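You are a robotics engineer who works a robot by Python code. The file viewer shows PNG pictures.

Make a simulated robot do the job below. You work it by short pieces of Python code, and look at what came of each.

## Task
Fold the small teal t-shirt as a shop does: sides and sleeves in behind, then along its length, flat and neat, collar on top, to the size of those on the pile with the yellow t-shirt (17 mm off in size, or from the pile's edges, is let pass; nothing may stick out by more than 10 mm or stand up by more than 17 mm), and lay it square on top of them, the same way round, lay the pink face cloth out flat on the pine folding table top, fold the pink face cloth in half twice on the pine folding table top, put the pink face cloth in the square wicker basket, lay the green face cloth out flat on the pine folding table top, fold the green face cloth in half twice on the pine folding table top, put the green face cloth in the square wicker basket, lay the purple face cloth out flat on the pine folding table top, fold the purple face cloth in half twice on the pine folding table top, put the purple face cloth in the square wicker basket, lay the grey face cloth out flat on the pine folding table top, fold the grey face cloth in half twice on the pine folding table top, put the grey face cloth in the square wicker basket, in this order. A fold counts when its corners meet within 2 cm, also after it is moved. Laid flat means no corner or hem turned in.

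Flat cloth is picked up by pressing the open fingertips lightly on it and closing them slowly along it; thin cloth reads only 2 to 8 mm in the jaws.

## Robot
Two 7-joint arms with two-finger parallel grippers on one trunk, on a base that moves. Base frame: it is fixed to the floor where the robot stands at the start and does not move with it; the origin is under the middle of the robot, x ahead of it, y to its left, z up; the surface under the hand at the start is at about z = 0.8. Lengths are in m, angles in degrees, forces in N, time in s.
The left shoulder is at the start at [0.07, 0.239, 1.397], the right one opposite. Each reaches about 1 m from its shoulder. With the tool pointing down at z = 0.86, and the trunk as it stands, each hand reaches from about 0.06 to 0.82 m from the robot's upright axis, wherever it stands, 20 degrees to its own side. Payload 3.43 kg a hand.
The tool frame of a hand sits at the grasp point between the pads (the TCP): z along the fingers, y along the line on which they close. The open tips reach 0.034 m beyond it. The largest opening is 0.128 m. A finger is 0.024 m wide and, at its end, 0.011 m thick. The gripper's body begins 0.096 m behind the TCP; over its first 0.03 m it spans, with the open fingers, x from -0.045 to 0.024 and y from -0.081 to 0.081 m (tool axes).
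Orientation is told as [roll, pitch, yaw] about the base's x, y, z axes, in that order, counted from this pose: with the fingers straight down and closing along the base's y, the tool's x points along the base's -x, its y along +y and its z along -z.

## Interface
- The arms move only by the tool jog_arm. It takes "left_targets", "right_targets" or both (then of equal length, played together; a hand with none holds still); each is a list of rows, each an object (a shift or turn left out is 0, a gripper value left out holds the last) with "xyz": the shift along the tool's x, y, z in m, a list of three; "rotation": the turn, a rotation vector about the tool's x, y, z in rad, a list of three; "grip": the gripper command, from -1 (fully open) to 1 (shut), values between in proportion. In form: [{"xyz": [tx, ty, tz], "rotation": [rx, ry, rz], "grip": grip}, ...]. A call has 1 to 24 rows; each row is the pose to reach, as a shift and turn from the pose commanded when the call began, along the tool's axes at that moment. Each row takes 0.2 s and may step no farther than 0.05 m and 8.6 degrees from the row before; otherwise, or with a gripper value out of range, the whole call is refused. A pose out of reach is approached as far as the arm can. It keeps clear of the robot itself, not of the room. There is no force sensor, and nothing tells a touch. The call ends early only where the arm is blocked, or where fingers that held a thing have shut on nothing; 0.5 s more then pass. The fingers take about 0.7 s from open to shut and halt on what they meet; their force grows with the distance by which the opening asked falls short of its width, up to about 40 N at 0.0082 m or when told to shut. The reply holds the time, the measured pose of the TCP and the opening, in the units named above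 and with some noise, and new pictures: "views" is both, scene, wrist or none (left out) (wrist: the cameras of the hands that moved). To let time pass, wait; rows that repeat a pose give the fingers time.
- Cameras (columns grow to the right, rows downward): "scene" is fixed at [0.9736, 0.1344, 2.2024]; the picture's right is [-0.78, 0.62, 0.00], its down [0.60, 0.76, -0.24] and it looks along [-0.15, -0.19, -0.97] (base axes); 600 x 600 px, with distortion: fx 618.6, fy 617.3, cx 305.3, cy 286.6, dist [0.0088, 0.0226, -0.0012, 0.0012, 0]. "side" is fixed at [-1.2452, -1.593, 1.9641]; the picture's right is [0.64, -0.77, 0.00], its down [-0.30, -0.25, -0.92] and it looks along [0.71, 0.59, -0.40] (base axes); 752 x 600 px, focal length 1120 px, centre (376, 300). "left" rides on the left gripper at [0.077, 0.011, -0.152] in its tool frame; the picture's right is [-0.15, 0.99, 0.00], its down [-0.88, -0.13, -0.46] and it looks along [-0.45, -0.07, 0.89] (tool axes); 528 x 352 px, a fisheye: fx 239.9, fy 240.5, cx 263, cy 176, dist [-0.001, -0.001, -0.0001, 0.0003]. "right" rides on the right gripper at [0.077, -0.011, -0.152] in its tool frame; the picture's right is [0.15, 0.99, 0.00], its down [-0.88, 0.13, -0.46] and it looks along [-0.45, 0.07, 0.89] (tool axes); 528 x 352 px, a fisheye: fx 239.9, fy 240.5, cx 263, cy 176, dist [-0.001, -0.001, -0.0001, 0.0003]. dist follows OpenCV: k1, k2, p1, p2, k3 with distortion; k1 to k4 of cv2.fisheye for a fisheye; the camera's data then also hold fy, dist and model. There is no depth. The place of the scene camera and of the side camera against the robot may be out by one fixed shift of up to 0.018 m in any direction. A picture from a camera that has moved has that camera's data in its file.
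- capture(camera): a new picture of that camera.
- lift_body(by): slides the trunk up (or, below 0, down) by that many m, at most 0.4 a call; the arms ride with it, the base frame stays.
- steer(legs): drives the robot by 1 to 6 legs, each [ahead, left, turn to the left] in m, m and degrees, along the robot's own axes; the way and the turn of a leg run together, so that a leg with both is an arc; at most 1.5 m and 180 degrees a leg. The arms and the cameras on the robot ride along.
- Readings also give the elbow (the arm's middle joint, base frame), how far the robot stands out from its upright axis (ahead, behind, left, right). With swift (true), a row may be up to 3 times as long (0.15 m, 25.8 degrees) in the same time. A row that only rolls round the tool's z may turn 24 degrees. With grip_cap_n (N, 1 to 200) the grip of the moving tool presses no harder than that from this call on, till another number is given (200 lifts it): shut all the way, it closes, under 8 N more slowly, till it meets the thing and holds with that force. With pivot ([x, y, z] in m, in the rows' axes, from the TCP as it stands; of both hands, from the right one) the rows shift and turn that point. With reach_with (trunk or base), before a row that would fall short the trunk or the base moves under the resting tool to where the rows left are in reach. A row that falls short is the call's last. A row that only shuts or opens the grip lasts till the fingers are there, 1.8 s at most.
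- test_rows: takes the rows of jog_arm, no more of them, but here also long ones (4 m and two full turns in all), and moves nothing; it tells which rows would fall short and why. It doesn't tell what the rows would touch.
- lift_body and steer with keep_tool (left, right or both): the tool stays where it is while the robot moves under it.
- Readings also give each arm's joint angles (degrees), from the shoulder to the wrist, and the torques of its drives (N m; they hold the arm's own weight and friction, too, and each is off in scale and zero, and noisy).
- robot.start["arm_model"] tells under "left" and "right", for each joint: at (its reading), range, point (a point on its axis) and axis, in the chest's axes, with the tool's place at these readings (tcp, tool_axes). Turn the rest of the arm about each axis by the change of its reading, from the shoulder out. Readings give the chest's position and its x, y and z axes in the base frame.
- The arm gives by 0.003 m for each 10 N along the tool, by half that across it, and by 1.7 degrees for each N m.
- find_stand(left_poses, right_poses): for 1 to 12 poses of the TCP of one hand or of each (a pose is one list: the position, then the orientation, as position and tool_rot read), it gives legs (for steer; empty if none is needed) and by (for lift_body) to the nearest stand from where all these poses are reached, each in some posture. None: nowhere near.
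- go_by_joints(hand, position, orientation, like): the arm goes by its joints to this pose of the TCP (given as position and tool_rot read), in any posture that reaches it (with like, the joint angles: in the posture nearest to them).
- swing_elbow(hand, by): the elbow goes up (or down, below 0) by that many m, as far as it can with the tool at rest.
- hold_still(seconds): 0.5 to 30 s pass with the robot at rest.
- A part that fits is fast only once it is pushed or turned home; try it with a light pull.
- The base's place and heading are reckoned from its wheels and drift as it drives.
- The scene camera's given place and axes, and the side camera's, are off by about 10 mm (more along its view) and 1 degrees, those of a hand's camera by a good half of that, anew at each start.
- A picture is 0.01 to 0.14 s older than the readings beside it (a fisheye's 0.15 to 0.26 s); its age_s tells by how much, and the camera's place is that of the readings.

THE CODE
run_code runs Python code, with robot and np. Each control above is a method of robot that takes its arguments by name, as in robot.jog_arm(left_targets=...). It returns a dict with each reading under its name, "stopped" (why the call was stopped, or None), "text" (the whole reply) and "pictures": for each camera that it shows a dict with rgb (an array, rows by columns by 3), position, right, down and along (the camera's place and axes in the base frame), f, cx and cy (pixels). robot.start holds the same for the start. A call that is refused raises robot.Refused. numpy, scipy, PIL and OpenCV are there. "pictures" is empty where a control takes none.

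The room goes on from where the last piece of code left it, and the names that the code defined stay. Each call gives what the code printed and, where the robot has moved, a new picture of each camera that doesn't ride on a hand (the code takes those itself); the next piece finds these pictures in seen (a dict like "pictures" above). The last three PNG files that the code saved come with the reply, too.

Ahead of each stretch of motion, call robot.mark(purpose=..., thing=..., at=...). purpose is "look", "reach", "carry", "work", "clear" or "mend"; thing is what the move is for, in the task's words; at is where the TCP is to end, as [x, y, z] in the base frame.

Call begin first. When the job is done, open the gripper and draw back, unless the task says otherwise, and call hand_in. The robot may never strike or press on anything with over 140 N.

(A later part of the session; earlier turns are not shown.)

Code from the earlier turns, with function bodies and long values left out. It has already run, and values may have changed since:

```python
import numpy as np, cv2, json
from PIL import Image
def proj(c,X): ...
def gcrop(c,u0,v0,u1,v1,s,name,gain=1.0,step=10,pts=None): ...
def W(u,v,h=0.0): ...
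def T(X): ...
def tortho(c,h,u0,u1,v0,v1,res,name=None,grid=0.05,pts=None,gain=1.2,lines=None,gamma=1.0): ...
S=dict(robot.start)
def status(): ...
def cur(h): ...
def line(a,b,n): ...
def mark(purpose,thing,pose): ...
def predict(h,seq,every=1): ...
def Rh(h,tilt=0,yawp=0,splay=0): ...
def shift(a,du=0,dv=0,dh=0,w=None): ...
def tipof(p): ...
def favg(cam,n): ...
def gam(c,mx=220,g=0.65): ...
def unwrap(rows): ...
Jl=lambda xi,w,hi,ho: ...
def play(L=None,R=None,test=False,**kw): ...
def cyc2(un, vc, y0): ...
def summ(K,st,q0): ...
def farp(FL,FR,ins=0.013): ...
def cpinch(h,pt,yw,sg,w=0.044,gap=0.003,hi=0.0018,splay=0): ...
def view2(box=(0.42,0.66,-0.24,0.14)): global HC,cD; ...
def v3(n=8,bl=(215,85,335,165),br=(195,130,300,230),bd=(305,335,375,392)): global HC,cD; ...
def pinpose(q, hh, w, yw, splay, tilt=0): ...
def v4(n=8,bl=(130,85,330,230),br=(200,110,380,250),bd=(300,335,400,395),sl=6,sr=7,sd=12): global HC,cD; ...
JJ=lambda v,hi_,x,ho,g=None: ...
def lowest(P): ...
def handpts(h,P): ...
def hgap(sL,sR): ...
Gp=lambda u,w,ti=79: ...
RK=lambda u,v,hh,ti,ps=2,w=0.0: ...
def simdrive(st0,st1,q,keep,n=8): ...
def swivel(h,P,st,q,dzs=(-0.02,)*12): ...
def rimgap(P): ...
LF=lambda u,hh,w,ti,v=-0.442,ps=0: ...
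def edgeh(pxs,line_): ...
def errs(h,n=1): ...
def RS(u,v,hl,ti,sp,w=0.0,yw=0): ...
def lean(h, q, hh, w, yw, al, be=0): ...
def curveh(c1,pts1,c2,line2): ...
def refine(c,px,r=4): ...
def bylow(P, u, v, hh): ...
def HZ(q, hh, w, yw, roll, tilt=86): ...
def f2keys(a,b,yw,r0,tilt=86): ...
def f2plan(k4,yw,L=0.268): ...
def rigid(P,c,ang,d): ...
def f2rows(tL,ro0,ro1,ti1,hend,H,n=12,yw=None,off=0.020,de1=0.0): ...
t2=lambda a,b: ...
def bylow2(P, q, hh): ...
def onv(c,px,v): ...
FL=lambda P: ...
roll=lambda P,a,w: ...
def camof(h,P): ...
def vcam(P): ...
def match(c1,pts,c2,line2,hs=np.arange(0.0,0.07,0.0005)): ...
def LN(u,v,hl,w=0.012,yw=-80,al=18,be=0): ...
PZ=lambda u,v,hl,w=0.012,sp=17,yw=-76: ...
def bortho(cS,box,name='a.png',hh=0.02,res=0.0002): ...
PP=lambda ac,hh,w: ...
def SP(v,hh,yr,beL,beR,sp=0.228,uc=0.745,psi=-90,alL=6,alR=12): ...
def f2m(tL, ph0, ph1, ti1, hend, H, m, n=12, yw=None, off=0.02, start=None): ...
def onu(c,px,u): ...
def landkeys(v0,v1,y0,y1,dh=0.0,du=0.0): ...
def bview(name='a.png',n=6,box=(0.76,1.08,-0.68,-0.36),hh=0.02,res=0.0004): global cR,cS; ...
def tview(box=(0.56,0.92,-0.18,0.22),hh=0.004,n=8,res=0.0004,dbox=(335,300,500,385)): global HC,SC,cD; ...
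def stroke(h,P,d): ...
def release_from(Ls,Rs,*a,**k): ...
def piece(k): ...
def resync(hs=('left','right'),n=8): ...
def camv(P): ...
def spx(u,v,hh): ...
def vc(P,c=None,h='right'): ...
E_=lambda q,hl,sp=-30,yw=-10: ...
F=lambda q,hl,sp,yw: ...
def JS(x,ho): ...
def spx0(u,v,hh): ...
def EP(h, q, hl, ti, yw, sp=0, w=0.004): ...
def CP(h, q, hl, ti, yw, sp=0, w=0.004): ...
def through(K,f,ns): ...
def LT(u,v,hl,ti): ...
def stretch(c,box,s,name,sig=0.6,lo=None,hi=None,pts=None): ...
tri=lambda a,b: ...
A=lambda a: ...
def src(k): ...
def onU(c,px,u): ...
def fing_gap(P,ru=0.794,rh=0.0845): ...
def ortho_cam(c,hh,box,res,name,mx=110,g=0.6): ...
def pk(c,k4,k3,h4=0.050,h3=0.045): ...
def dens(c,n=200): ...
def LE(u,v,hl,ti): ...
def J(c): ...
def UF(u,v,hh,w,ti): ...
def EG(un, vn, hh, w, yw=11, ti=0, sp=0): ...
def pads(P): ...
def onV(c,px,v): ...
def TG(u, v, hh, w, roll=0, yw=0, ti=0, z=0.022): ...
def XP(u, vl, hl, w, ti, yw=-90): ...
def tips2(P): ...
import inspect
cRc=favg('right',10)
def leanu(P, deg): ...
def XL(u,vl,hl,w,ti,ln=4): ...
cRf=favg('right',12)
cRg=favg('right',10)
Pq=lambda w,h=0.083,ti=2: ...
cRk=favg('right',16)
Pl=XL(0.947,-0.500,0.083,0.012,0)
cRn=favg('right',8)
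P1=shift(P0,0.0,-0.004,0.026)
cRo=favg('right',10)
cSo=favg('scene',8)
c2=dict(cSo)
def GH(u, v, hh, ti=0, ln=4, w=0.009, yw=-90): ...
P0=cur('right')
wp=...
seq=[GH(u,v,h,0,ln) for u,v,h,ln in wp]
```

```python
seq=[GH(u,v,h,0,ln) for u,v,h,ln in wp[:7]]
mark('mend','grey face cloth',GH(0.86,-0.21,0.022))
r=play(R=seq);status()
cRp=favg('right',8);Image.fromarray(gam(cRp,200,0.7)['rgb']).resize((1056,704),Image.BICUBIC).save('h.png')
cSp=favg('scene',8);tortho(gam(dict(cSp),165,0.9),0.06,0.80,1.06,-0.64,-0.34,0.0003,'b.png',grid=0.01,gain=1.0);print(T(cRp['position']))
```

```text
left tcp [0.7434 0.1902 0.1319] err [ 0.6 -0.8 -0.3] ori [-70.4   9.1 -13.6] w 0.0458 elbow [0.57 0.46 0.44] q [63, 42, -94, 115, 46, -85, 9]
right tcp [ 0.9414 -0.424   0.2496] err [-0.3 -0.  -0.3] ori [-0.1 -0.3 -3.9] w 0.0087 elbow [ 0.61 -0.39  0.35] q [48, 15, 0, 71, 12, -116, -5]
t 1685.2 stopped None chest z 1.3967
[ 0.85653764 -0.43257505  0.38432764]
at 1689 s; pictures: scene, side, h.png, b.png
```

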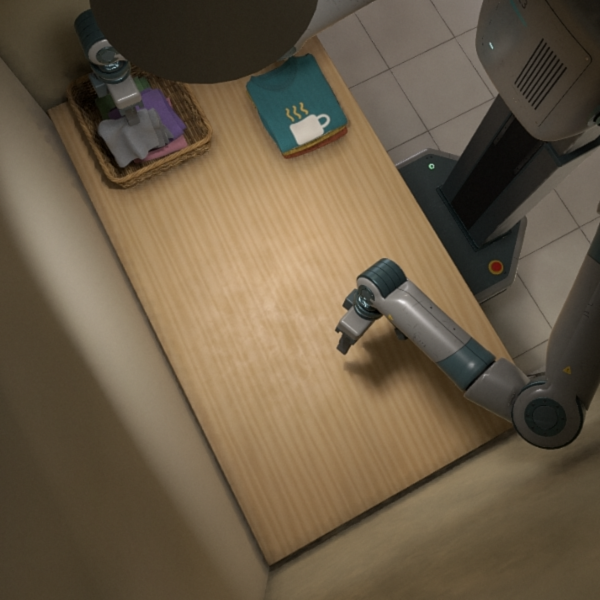

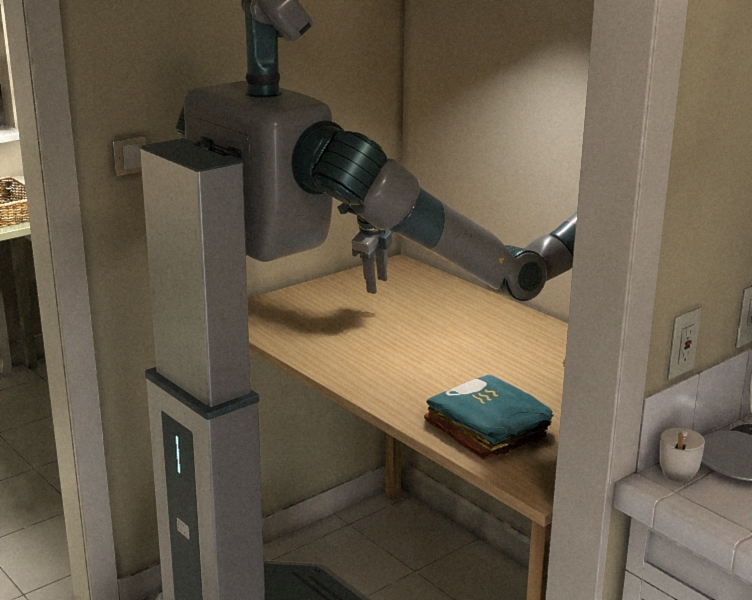

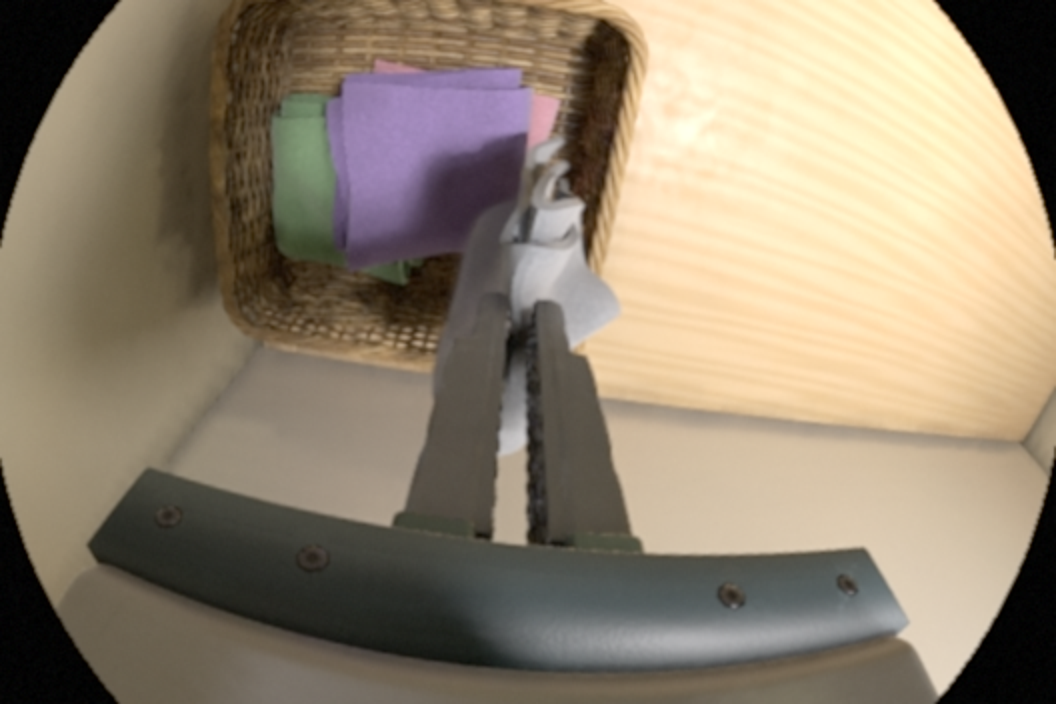

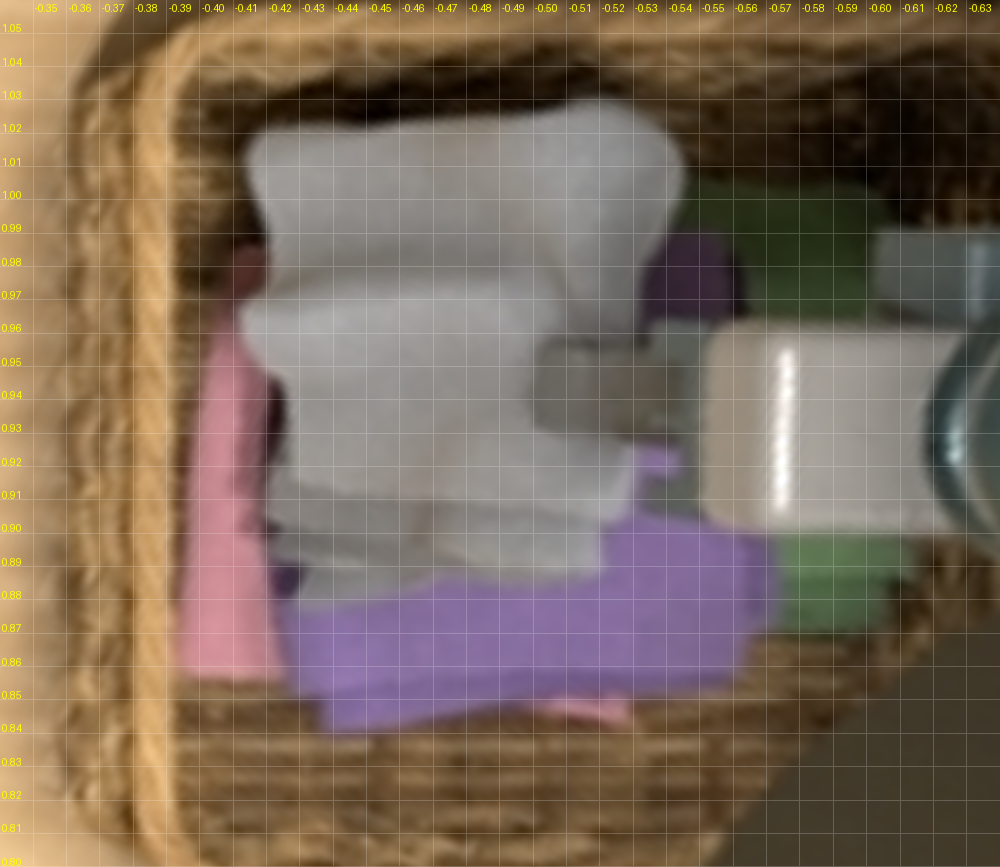

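```python
wp2=[(0.943,-0.419,0.230,7),(0.940,-0.405,0.241,10),(0.935,-0.380,0.244,11),(0.927,-0.347,0.242,11),(0.917,-0.312,0.234,11),(0.906,-0.275,0.220,10),(0.895,-0.238,0.203,9),(0.884,-0.203,0.185,8),(0.875,-0.172,0.168,7),(0.868,-0.147,0.154,6),(0.863,-0.130,0.145,5),(0.861,-0.122,0.140,4.5),(0.860,-0.120,0.138,4)]
seq=[GH(u,v,h,0,ln) for u,v,h,ln in wp2]
for k in(2,4,7,13): predict('right',seq[:k])
rr=play(R=seq,test=True)
if 'every row is in reach' in rr['text']:
    r=play(R=seq);status()
    cRq=favg('right',8);Image.fromarray(gam(cRq,230,0.8)['rgb']).resize((1056,704),Image.BICUBIC).save('h.png')
    cSq=favg('scene',8);tortho(gam(dict(cSq),200,0.9),0.03,0.76,0.98,-0.28,-0.04,0.0003,'b.png',grid=0.01,gain=1.0)
    tortho(gam(dict(cSq),165,0.9),0.055,0.80,1.06,-0.64,-0.36,0.0003,'a.png',grid=0.01,gain=1.0)
```

```text
right elbow v range -0.41 -0.4 h min 0.34 end [ 0.6  -0.41  0.34] q [46, 18, -6, 80, 20, -115, 3] res 0.0
right elbow v range -0.42 -0.4 h min 0.34 end [ 0.59 -0.42  0.34] q [45, 20, -16, 86, 28, -114, 16] res 0.0
right elbow v range -0.42 -0.37 h min 0.31 end [ 0.59 -0.37  0.31] q [43, 15, -25, 91, 28, -115, 28] res 0.0002
right elbow v range -0.42 -0.29 h min 0.29 end [ 0.58 -0.29  0.29] q [40, 4, -32, 84, 23, -113, 35] res 0.0002
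test 13 rows: every row is in reach
left tcp [0.7434 0.1909 0.1317] err [ 0.5 -0.1 -0.5] ori [-70.4   9.1 -13.6] w 0.0458 elbow [0.58 0.46 0.44] q [63, 42, -94, 115, 46, -85, 9]
right tcp [ 0.8576 -0.1206  0.1715] err [-0.  -0.6 -0.4] ori [-0.1 -0.1 -4. ] w 0.0087 elbow [ 0.61 -0.36  0.33] q [47, 14, -49, 86, 41, -105, 49]
t 1692.6 stopped None chest z 1.396
at 1693 s; pictures: scene, side, h.png, b.png, a.png
```

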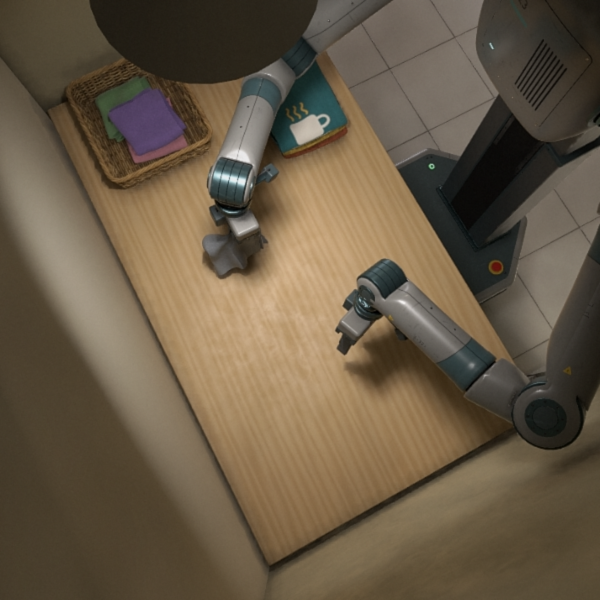

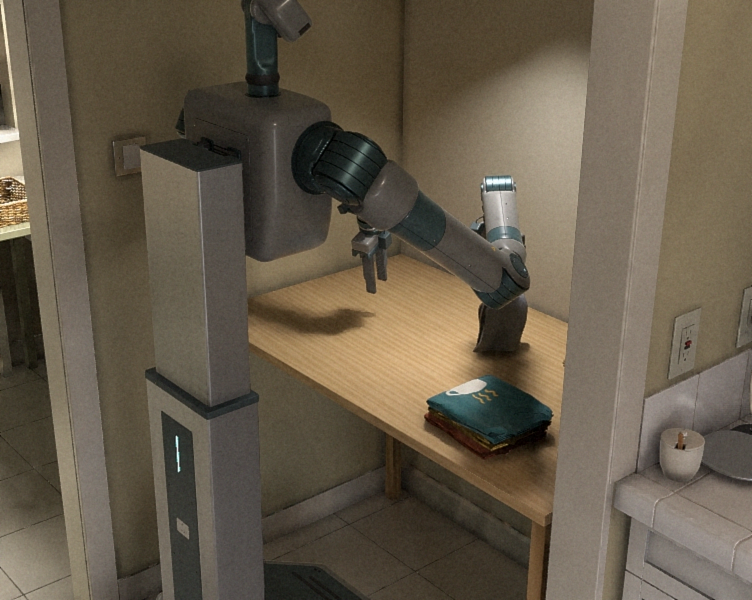

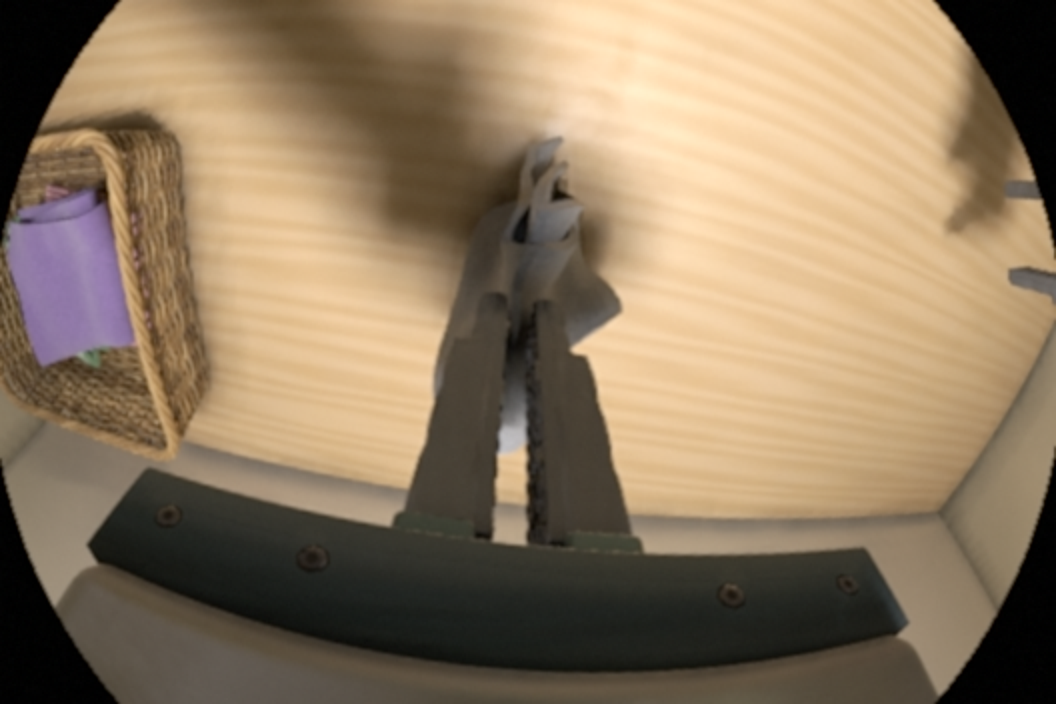

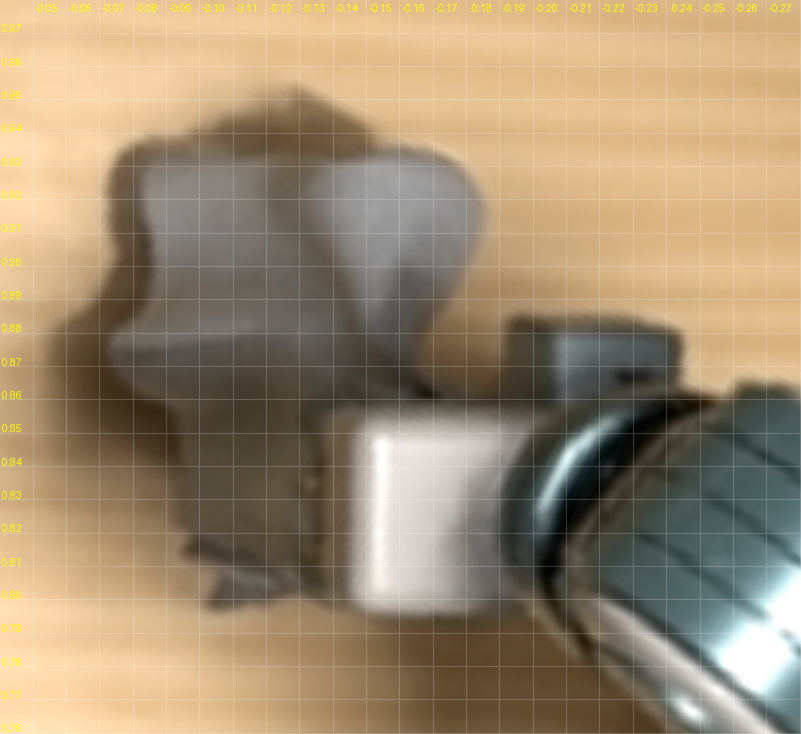

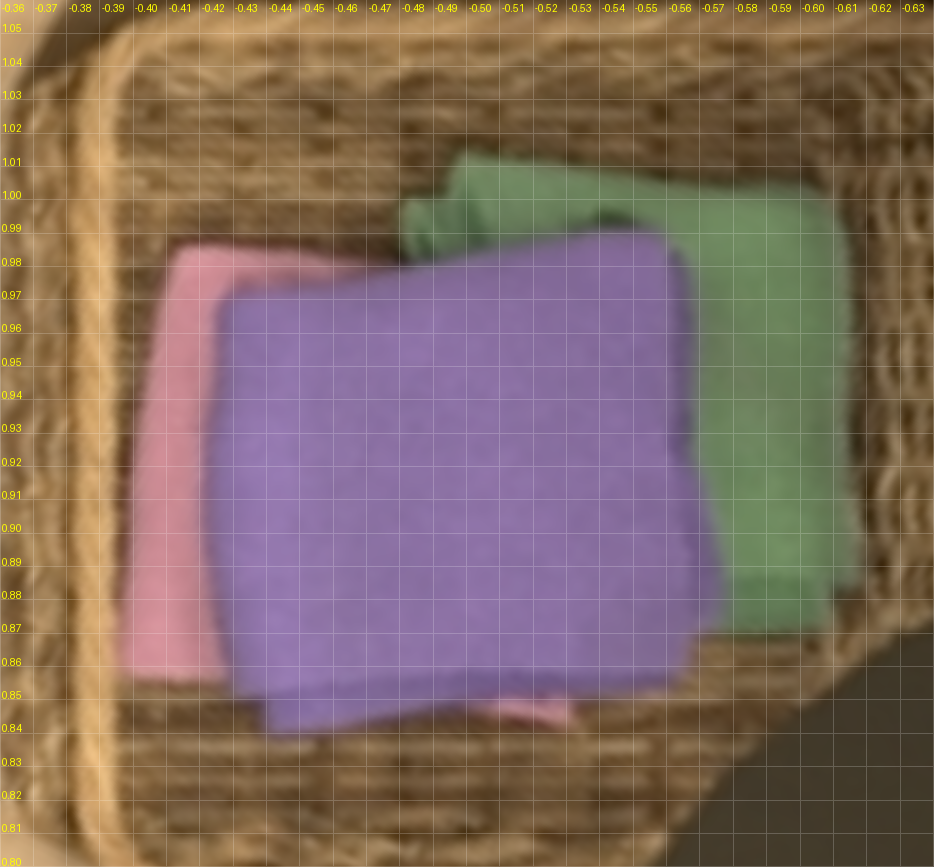

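```python
LA=[(-0.005,0.129),(-0.015,0.118),(-0.028,0.106),(-0.042,0.093),(-0.056,0.080),(-0.070,0.067),(-0.083,0.054),(-0.094,0.042),(-0.102,0.032),(-0.106,0.025)]
seq=[GH(0.860,-0.120+dv,h,0,4) for dv,h in LA]
predict('right',seq)
r=play(R=seq);status()
cRr=favg('right',8);Image.fromarray(gam(cRr,230,0.7)['rgb']).resize((1056,704),Image.BICUBIC).save('h.png')
ortho_cam(cRr,0.012,(0.76,0.96,-0.28,-0.08),0.0002,'a.png',170,0.6)
cSr=favg('scene',8);tortho(gam(dict(cSr),200,0.8),0.012,0.76,0.98,-0.30,-0.06,0.0003,'b.png',grid=0.01,gain=1.0);print(T(cRr['position']))
```

```text
right elbow v range -0.41 -0.36 h min 0.3 end [ 0.56 -0.41  0.3 ] q [40, 22, -49, 78, 40, -90, 38] res 0.0002
left tcp [0.7434 0.1905 0.1319] err [ 0.5 -0.5 -0.3] ori [-70.4   9.1 -13.6] w 0.0458 elbow [0.58 0.46 0.44] q [63, 42, -94, 115, 46, -85, 9]
right tcp [ 0.8573 -0.2273  0.0593] err [-0.3 -1.3  0.4] ori [-0.2  0.1 -4. ] w 0.0084 elbow [ 0.56 -0.42  0.3 ] q [39, 22, -48, 79, 40, -90, 38]
t 1695.4 stopped None chest z 1.396
[ 0.77203565 -0.2364467   0.19385438]
at 1695 s; pictures: scene, side, h.png, a.png, b.png
```

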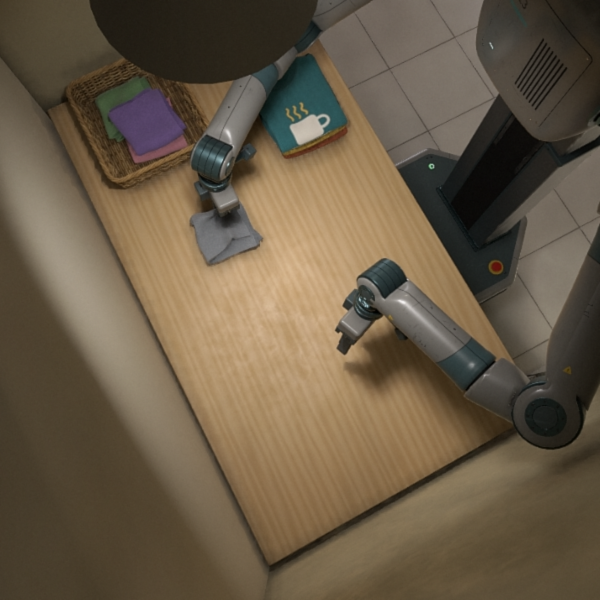

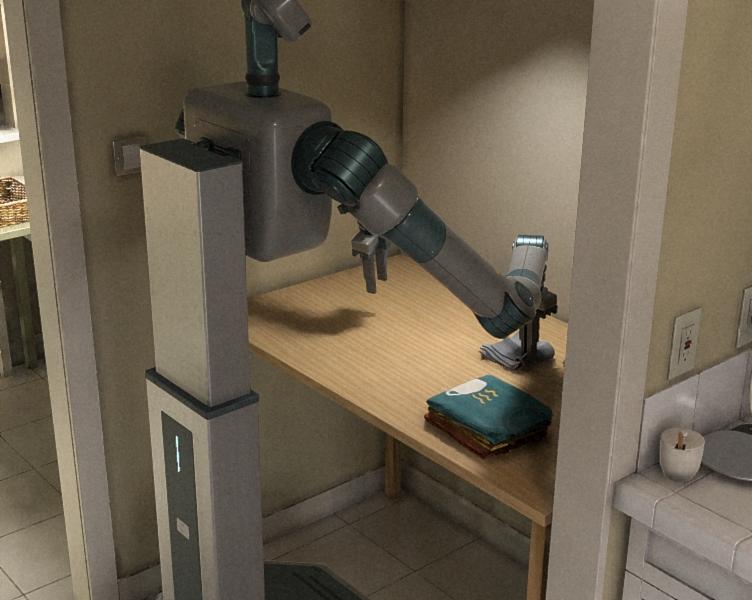

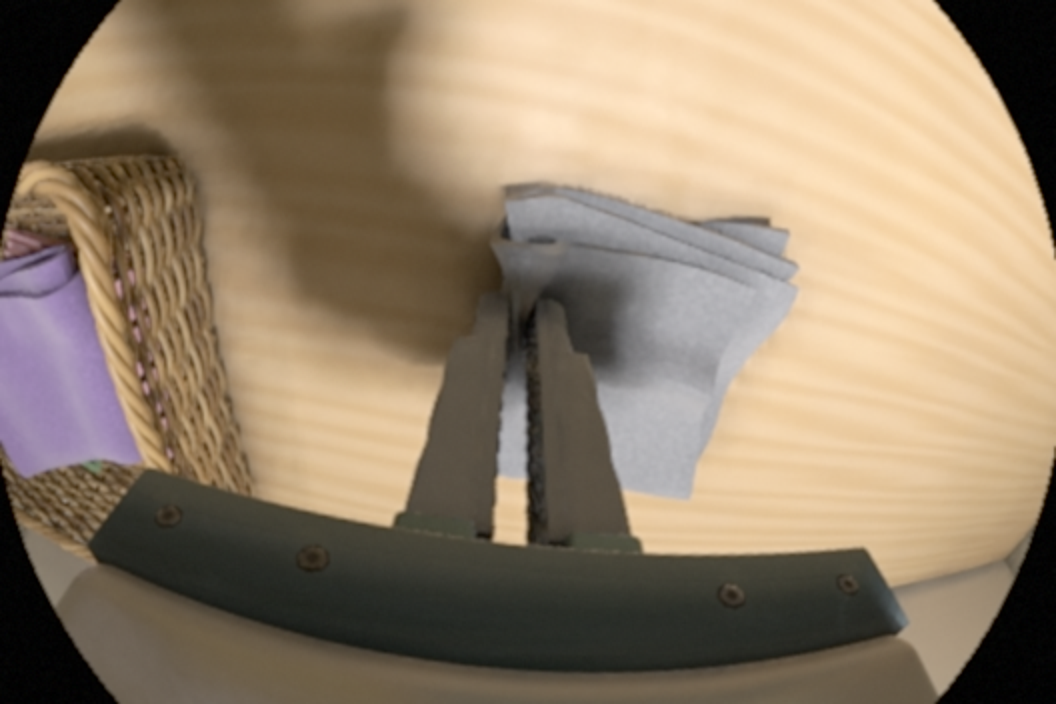

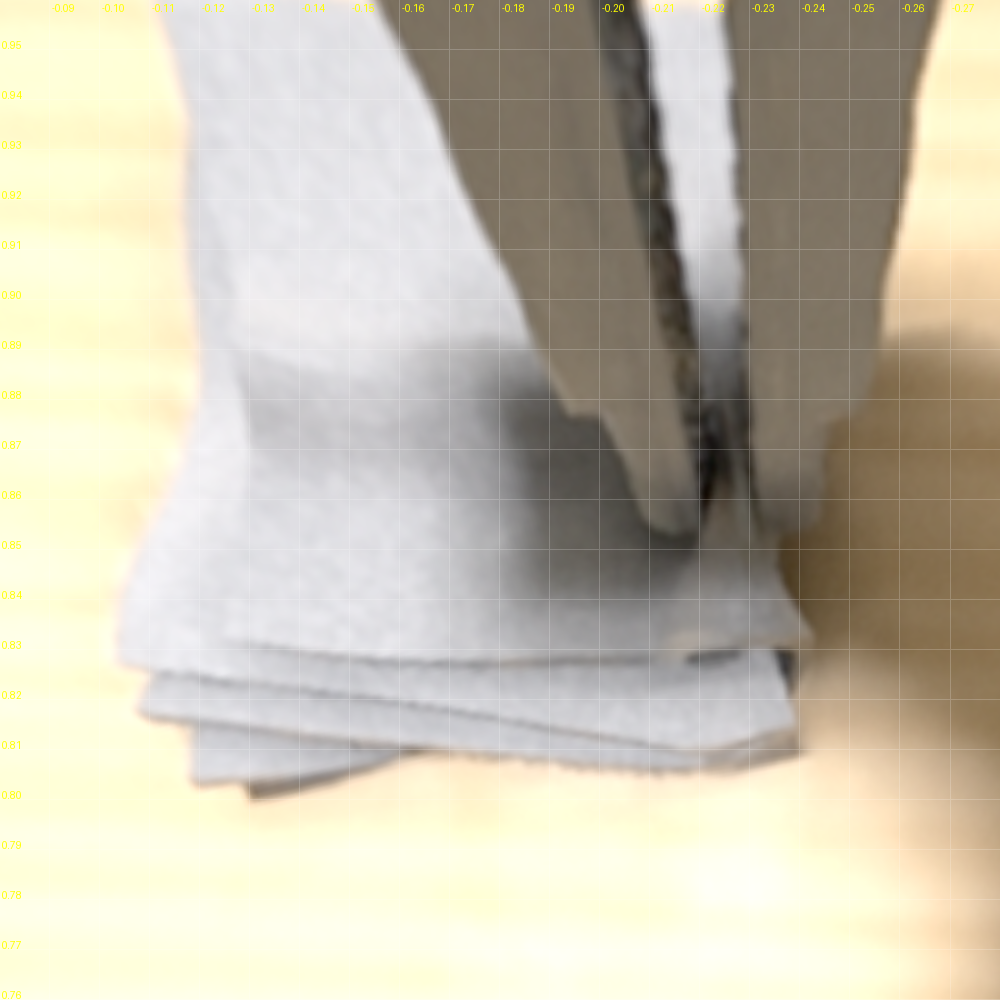

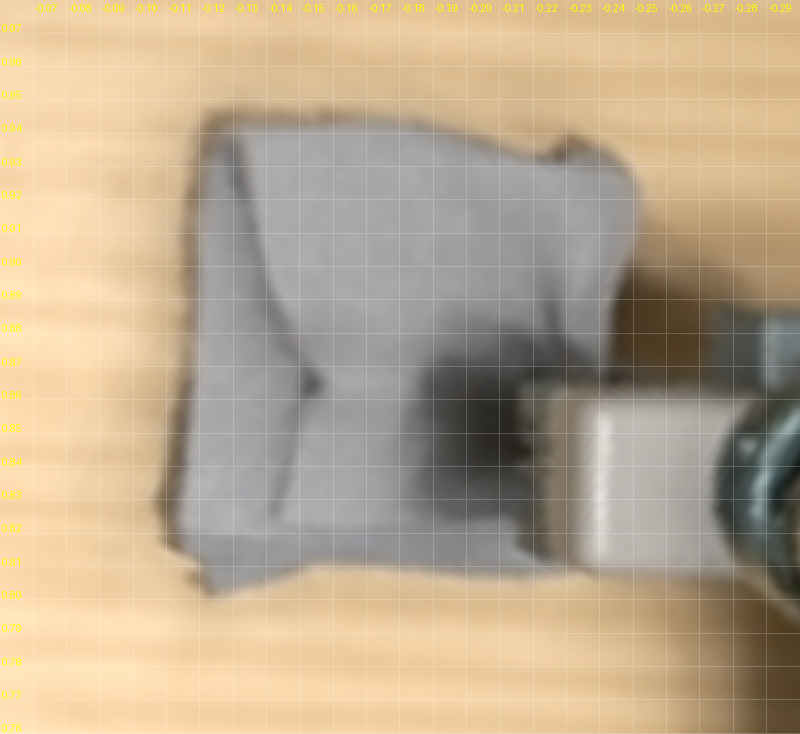

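```python
def GO(u,v,hh,w,ti=0,ln=4):
    P=GH(u,v,hh,ti,ln);return (P[0],P[1],w)
seq=[GO(0.860,-0.226,0.022,0.0),GO(0.860,-0.226,0.022,0.02),GO(0.860,-0.226,0.023,0.032),GO(0.860,-0.227,0.028,0.044),GO(0.860,-0.227,0.042,0.052),GO(0.860,-0.222,0.062,0.052),GO(0.860,-0.215,0.078,0.052)]
mark('clear','grey face cloth',seq[-1])
r=play(R=seq);status()
cRs=favg('right',8);Image.fromarray(gam(cRs,230,0.7)['rgb']).resize((1056,704),Image.BICUBIC).save('h.png')
ortho_cam(cRs,0.012,(0.76,0.96,-0.28,-0.08),0.0002,'a.png',200,0.8)
cSs=favg('scene',8);tortho(gam(dict(cSs),200,0.8),0.012,0.76,0.98,-0.30,-0.06,0.0003,'b.png',grid=0.01,gain=1.0);print(T(cRs['position']))
```

```text
left tcp [0.7434 0.1906 0.1319] err [ 0.6 -0.4 -0.3] ori [-70.4   9.1 -13.6] w 0.0458 elbow [0.58 0.46 0.44] q [63, 42, -94, 115, 46, -85, 9]
right tcp [ 0.8574 -0.2163  0.1115] err [-0.2 -1.3 -0.4] ori [-0.2 -0.  -3.9] w 0.0516 elbow [ 0.57 -0.42  0.31] q [42, 23, -48, 85, 42, -97, 41]
t 1697.4 stopped None chest z 1.3952
[ 0.77256185 -0.22529726  0.24644086]
at 1697 s; pictures: scene, side, h.png, a.png, b.png
```

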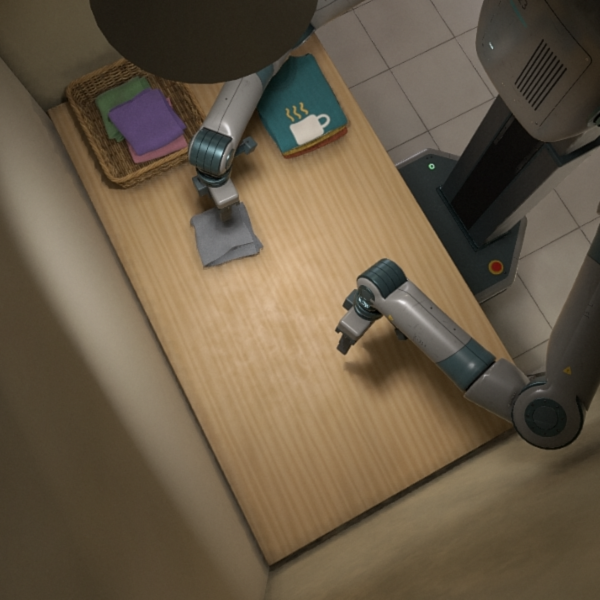

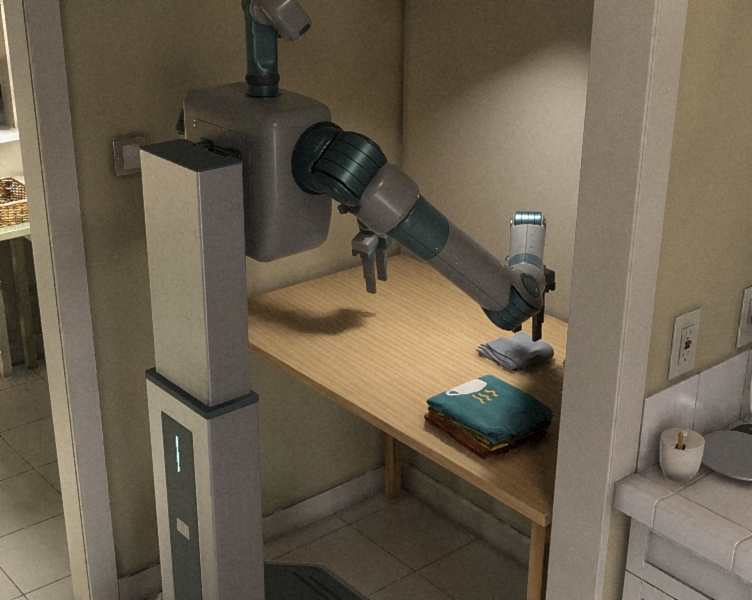

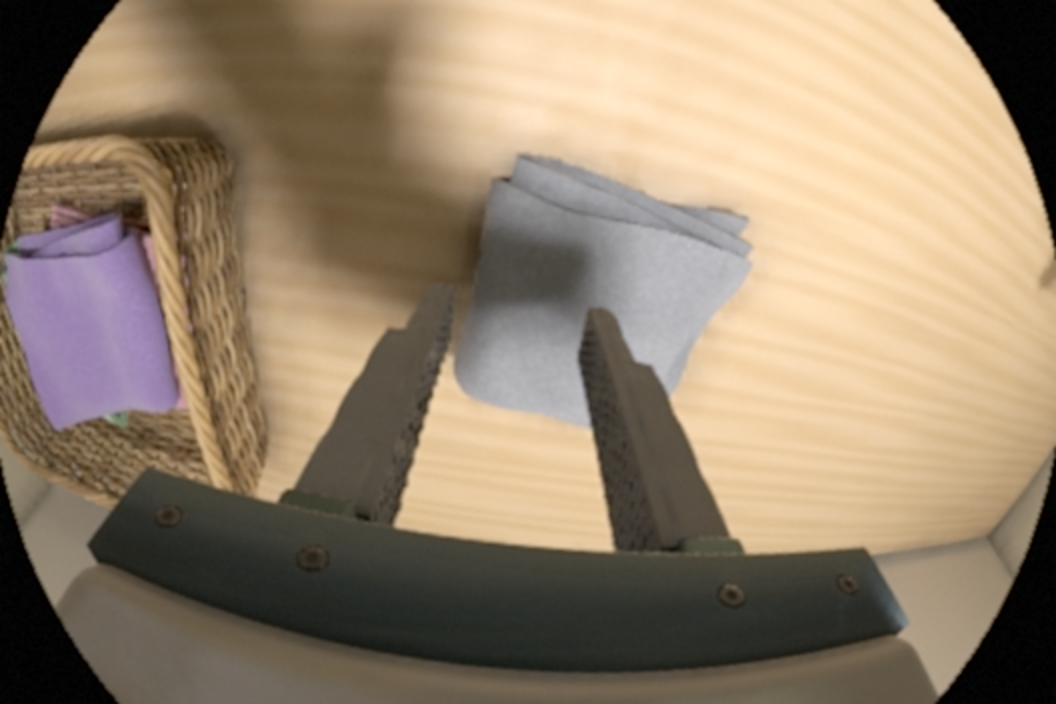

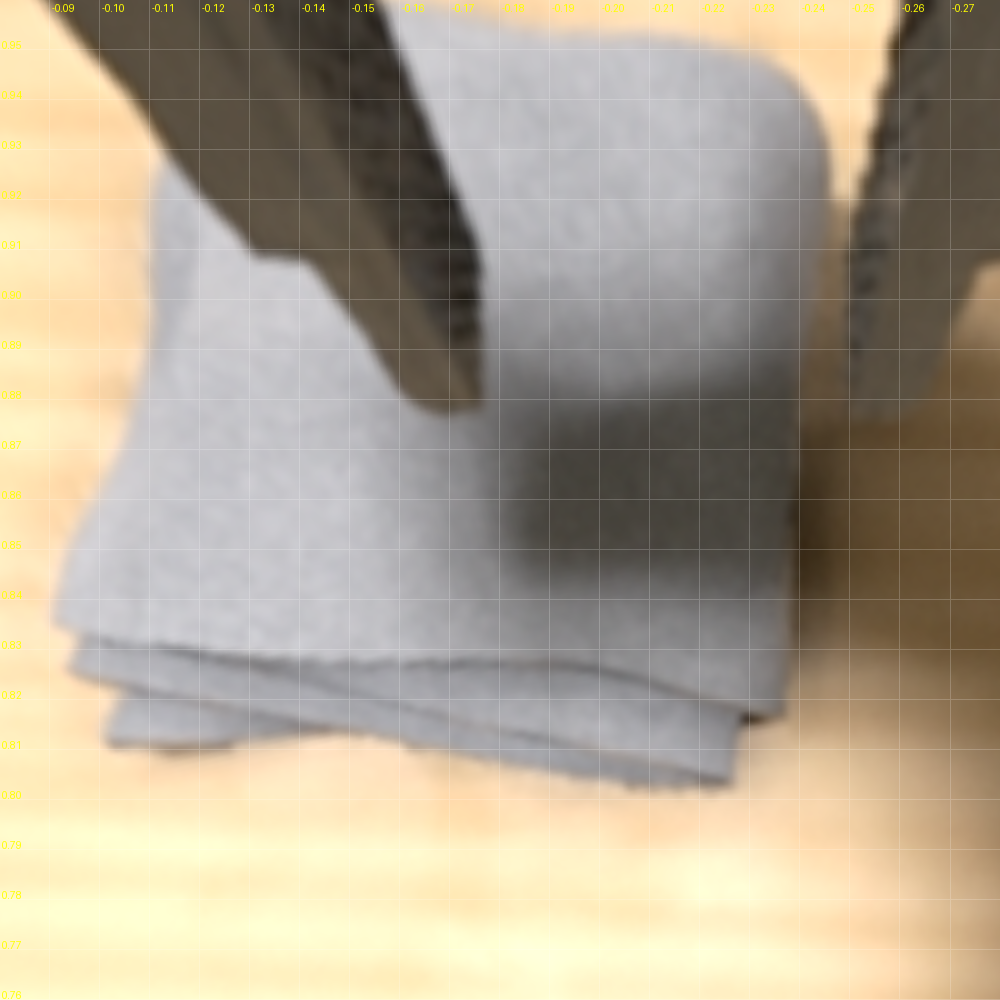

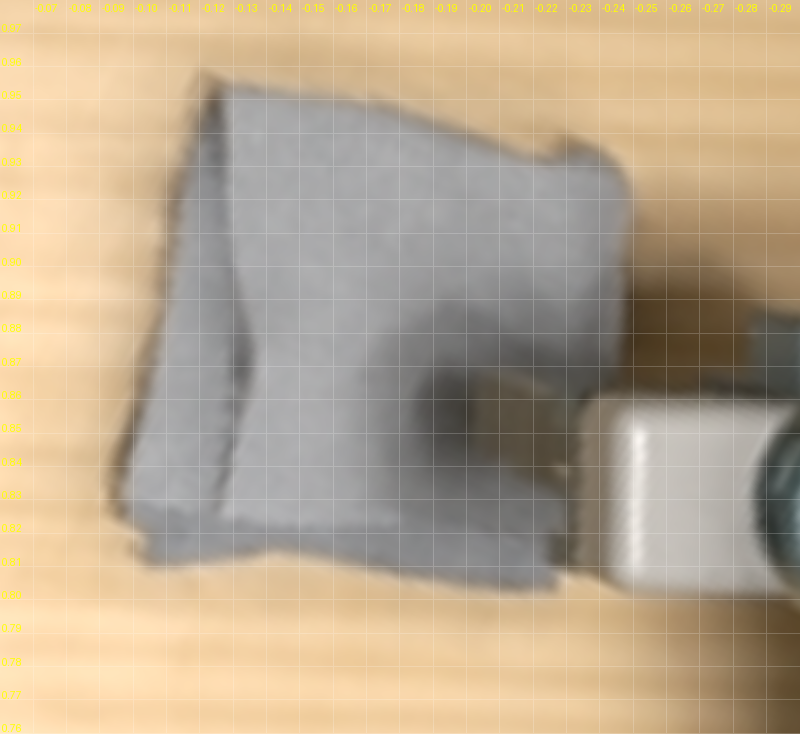

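```python
P0=cur('right');Ph=XL(0.925,-0.531,0.092,0.040,-10)
wps=[GO(0.864,-0.228,0.094,0.050,0),GO(0.872,-0.258,0.110,0.048,-0.5),GO(0.882,-0.298,0.122,0.046,-1.5),GO(0.893,-0.343,0.129,0.044,-3),GO(0.903,-0.390,0.131,0.042,-4.5),GO(0.911,-0.436,0.128,0.041,-6),GO(0.918,-0.478,0.121,0.040,-7.5),GO(0.922,-0.513,0.112,0.040,-8.7),GO(0.924,-0.537,0.101,0.040,-9.6),Ph]
predict('right',wps);rr=play(R=wps,test=True);print(tips2(Ph),handpts('right',Ph).shape)
hp=np.array([T(x) for x in handpts('right',Ph)]);print('hand min v',hp[:,1].min().round(3))
if 'every row is in reach' in rr['text']:
    mark('mend','purple face cloth',XL(0.925,-0.531,0.055,0.040,-10))
    r=play(R=wps);status()
    cR1=favg('right',12);Image.fromarray(gam(cR1,200,0.7)['rgb']).resize((1056,704),Image.BICUBIC).save('h.png')
    ortho_cam(cR1,0.05,(0.83,1.02,-0.63,-0.47),0.00018,'a.png',140,0.6);print(T(cR1['position']))
```

```text
right elbow v range -0.53 -0.43 h min 0.32 end [ 0.58 -0.52  0.41] q [53, 37, -36, 39, 61, -82, -11] res 0.0001
test 10 rows: every row is in reach
[[0.925, -0.531, 0.092], [0.9254, -0.5704, 0.0851]] (172, 3)
hand min v -0.658
left tcp [0.7434 0.1897 0.132 ] err [ 0.5 -1.3 -0.2] ori [-70.4   9.1 -13.6] w 0.0458 elbow [0.58 0.46 0.44] q [63, 42, -94, 115, 46, -85, 9]
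right tcp [ 0.9231 -0.5568  0.1214] err [ 0.2 -0.2 -0.5] ori [-0.1 10.1 -4. ] w 0.0406 elbow [ 0.57 -0.53  0.4 ] q [52, 38, -34, 42, 60, -83, -9]
t 1700.7 stopped None chest z 1.3952
[ 0.83810826 -0.59042139  0.252563  ]
at 1701 s; pictures: scene, side, h.png, a.png
```

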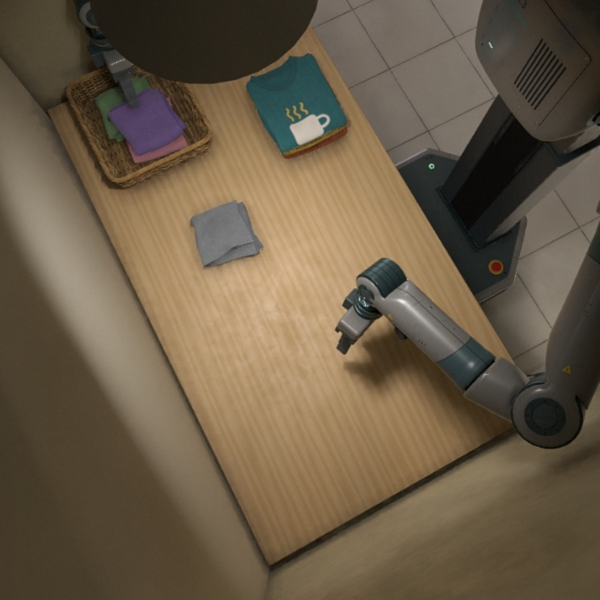

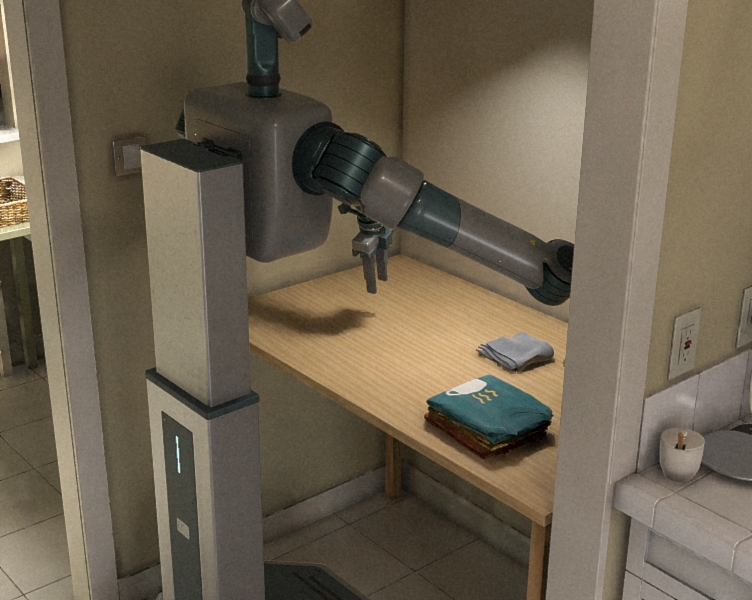

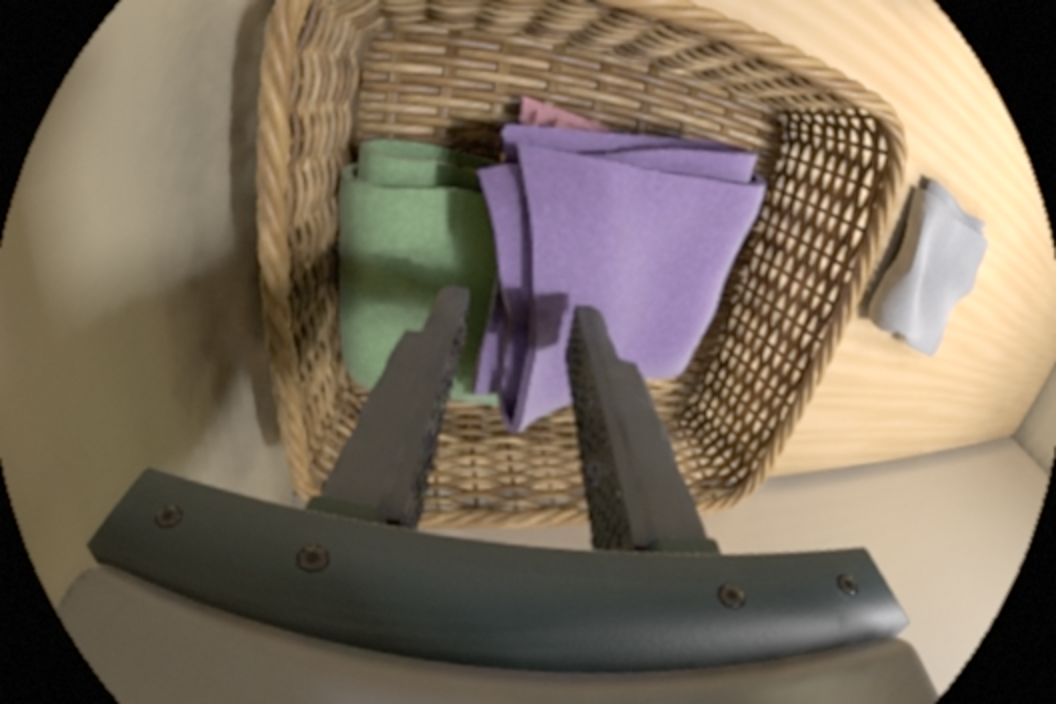

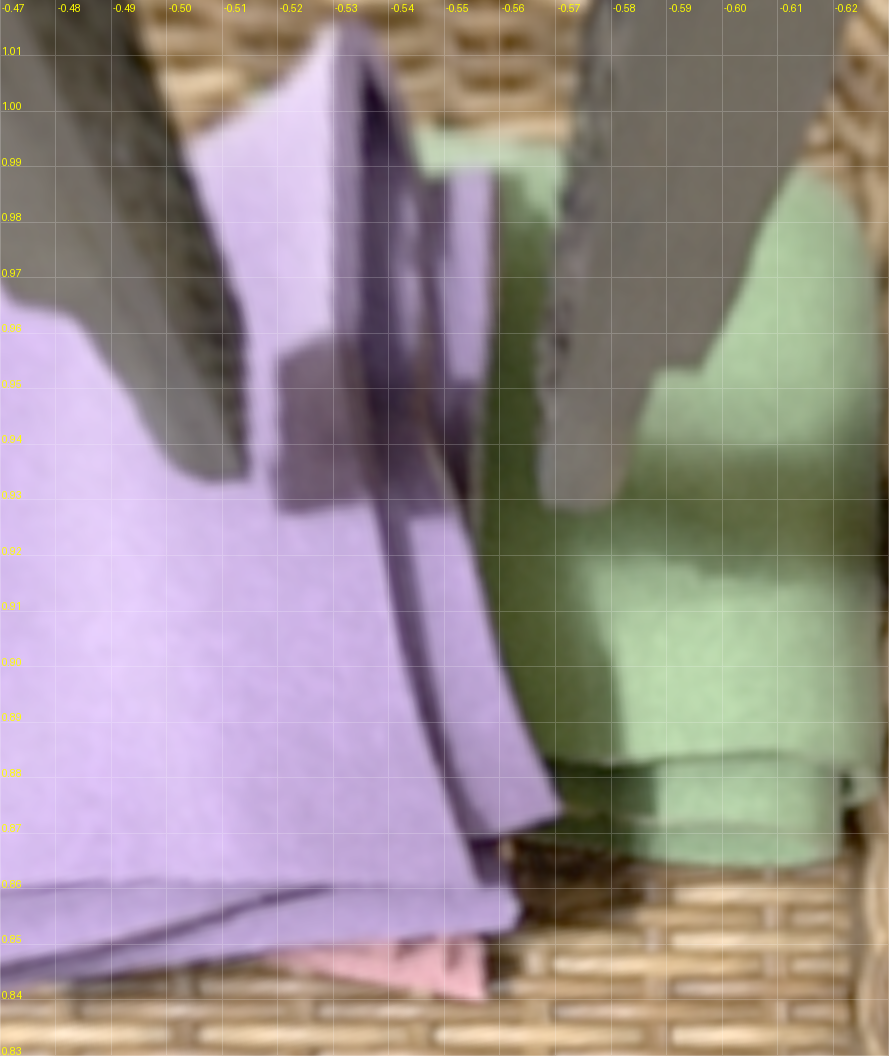

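```python
def oimg(c,hh,box,res):
    u=np.arange(box[1],box[0],-res);v=np.arange(box[3],box[2],-res);U,V=np.meshgrid(u,v,indexing='ij')
    X=W(0,0,hh)[None]+np.outer(U.ravel(),W(1,0,0)-W(0,0,0))+np.outer(V.ravel(),W(0,1,0)-W(0,0,0))
    p=proj(c,X).astype(np.float32).reshape(U.shape+(2,));return cv2.remap(c['f32'].astype(np.float32),p[...,0],p[...,1],cv2.INTER_CUBIC)
def foff(ca,cb,hh,box,res=0.00025):
    a=oimg(ca,hh,box,res).mean(2);b=oimg(cb,hh,box,res).mean(2)
    from scipy.ndimage import gaussian_filter as gf
    a=a/gf(a,16)-1;b=b/gf(b,16)-1;m=20
    R=cv2.matchTemplate(b,a[m:-m,m:-m],cv2.TM_CCOEFF_NORMED);i,j=np.unravel_index(R.argmax(),R.shape);return (-(i-m)*res*1000,-(j-m)*res*1000,round(float(R.max()),2))
for nm,c in dict(cRo=cRo,cRp=cRp,cRg=cRg,cRf=cRf,cRk=cRk,cRc=cRc).items():
    print(nm,T(c['position']).round(3),[(hh,foff(cR1,c,hh,(0.822,0.845,-0.61,-0.56))) for hh in(0.0,0.006,0.012,0.018)])
```

```text
cRo [ 0.86  -0.518  0.277] [(0.0, (np.float64(0.25), np.float64(-3.2500000000000004), 0.95)), (0.006, (np.float64(0.75), np.float64(-1.5), 0.94)), (0.012, (np.float64(1.25), np.float64(0.0), 0.94)), (0.018, (np.float64(1.5), np.float64(1.75), 0.94))]
cRp [ 0.857 -0.433  0.384] [(0.0, (np.float64(1.25), np.float64(-4.25), 0.51)), (0.006, (np.float64(1.5), np.float64(-1.75), 0.51)), (0.012, (np.float64(1.5), np.float64(0.75), 0.52)), (0.018, (np.float64(1.75), np.float64(3.2500000000000004), 0.53))]
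cRg [ 0.858 -0.557  0.273] [(0.0, (np.float64(1.0), np.float64(-2.2500000000000004), 0.94)), (0.006, (np.float64(1.25), np.float64(-1.5), 0.94)), (0.012, (np.float64(1.75), np.float64(-0.75), 0.94)), (0.018, (np.float64(2.2500000000000004), np.float64(0.0), 0.94))]
cRf [ 0.864 -0.58   0.241] [(0.0, (np.float64(0.0), np.float64(-1.5), 0.93)), (0.006, (np.float64(0.75), np.float64(-1.25), 0.92)), (0.012, (np.float64(1.25), np.float64(-1.0), 0.9)), (0.018, (np.float64(2.0), np.float64(-0.75), 0.88))]
cRk [ 0.859 -0.519  0.249] [(0.0, (np.float64(0.5), np.float64(-3.2500000000000004), 0.93)), (0.006, (np.float64(1.0), np.float64(-1.5), 0.93)), (0.012, (np.float64(1.25), np.float64(0.25), 0.93)), (0.018, (np.float64(1.75), np.float64(2.0), 0.93))]
cRc [ 0.851 -0.561  0.253] [(0.0, (np.float64(0.25), np.float64(-2.0), 0.93)), (0.006, (np.float64(0.75), np.float64(-1.25), 0.93)), (0.012, (np.float64(1.0), np.float64(-0.5), 0.93)), (0.018, (np.float64(1.25), np.float64(0.25), 0.93))]
at 1701 s; pictures: none, as the robot has not moved
```

```python
seq=[XL(0.917,-0.524,0.082,0.046,-10),XL(0.910,-0.519,0.071,0.051,-10),XL(0.909,-0.519,0.0645,0.051,-10),XL(0.913,-0.522,0.0635,0.048,-10),XL(0.917,-0.525,0.063,0.045,-10),XL(0.921,-0.528,0.063,0.042,-10),XL(0.925,-0.531,0.063,0.039,-10)]
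for P in seq: print(tips2(P))
r=play(R=seq);status()
cR2=favg('right',12);Image.fromarray(gam(cR2,200,0.7)['rgb']).resize((1056,704),Image.BICUBIC).save('h.png')
ortho_cam(cR2,0.05,(0.83,1.02,-0.63,-0.47),0.00018,'a.png',140,0.6);print(T(cR2['position']))
```

```text
[[0.917, -0.524, 0.082], [0.9176, -0.5693, 0.074]]
[[0.91, -0.519, 0.071], [0.9106, -0.5692, 0.0622]]
[[0.909, -0.519, 0.0645], [0.9096, -0.5692, 0.0557]]
[[0.913, -0.522, 0.0635], [0.9136, -0.5693, 0.0552]]
[[0.917, -0.525, 0.063], [0.9176, -0.5693, 0.0552]]
[[0.921, -0.528, 0.063], [0.9216, -0.5694, 0.0557]]
[[0.925, -0.531, 0.063], [0.9254, -0.5694, 0.0562]]
left tcp [0.7431 0.1896 0.1322] err [ 0.3 -1.5  0. ] ori [-70.4   9.1 -13.6] w 0.0458 elbow [0.58 0.46 0.44] q [63, 42, -94, 115, 46, -85, 9]
right tcp [ 0.9229 -0.5559  0.0926] err [ 0.   0.2 -0.4] ori [-0.  10.  -3.9] w 0.0389 elbow [ 0.58 -0.51  0.4 ] q [52, 35, -34, 36, 59, -80, -13]
t 1702.7 stopped None chest z 1.3952
[ 0.83812574 -0.58951902  0.22394791]
at 1703 s; pictures: scene, side, h.png, a.png
```

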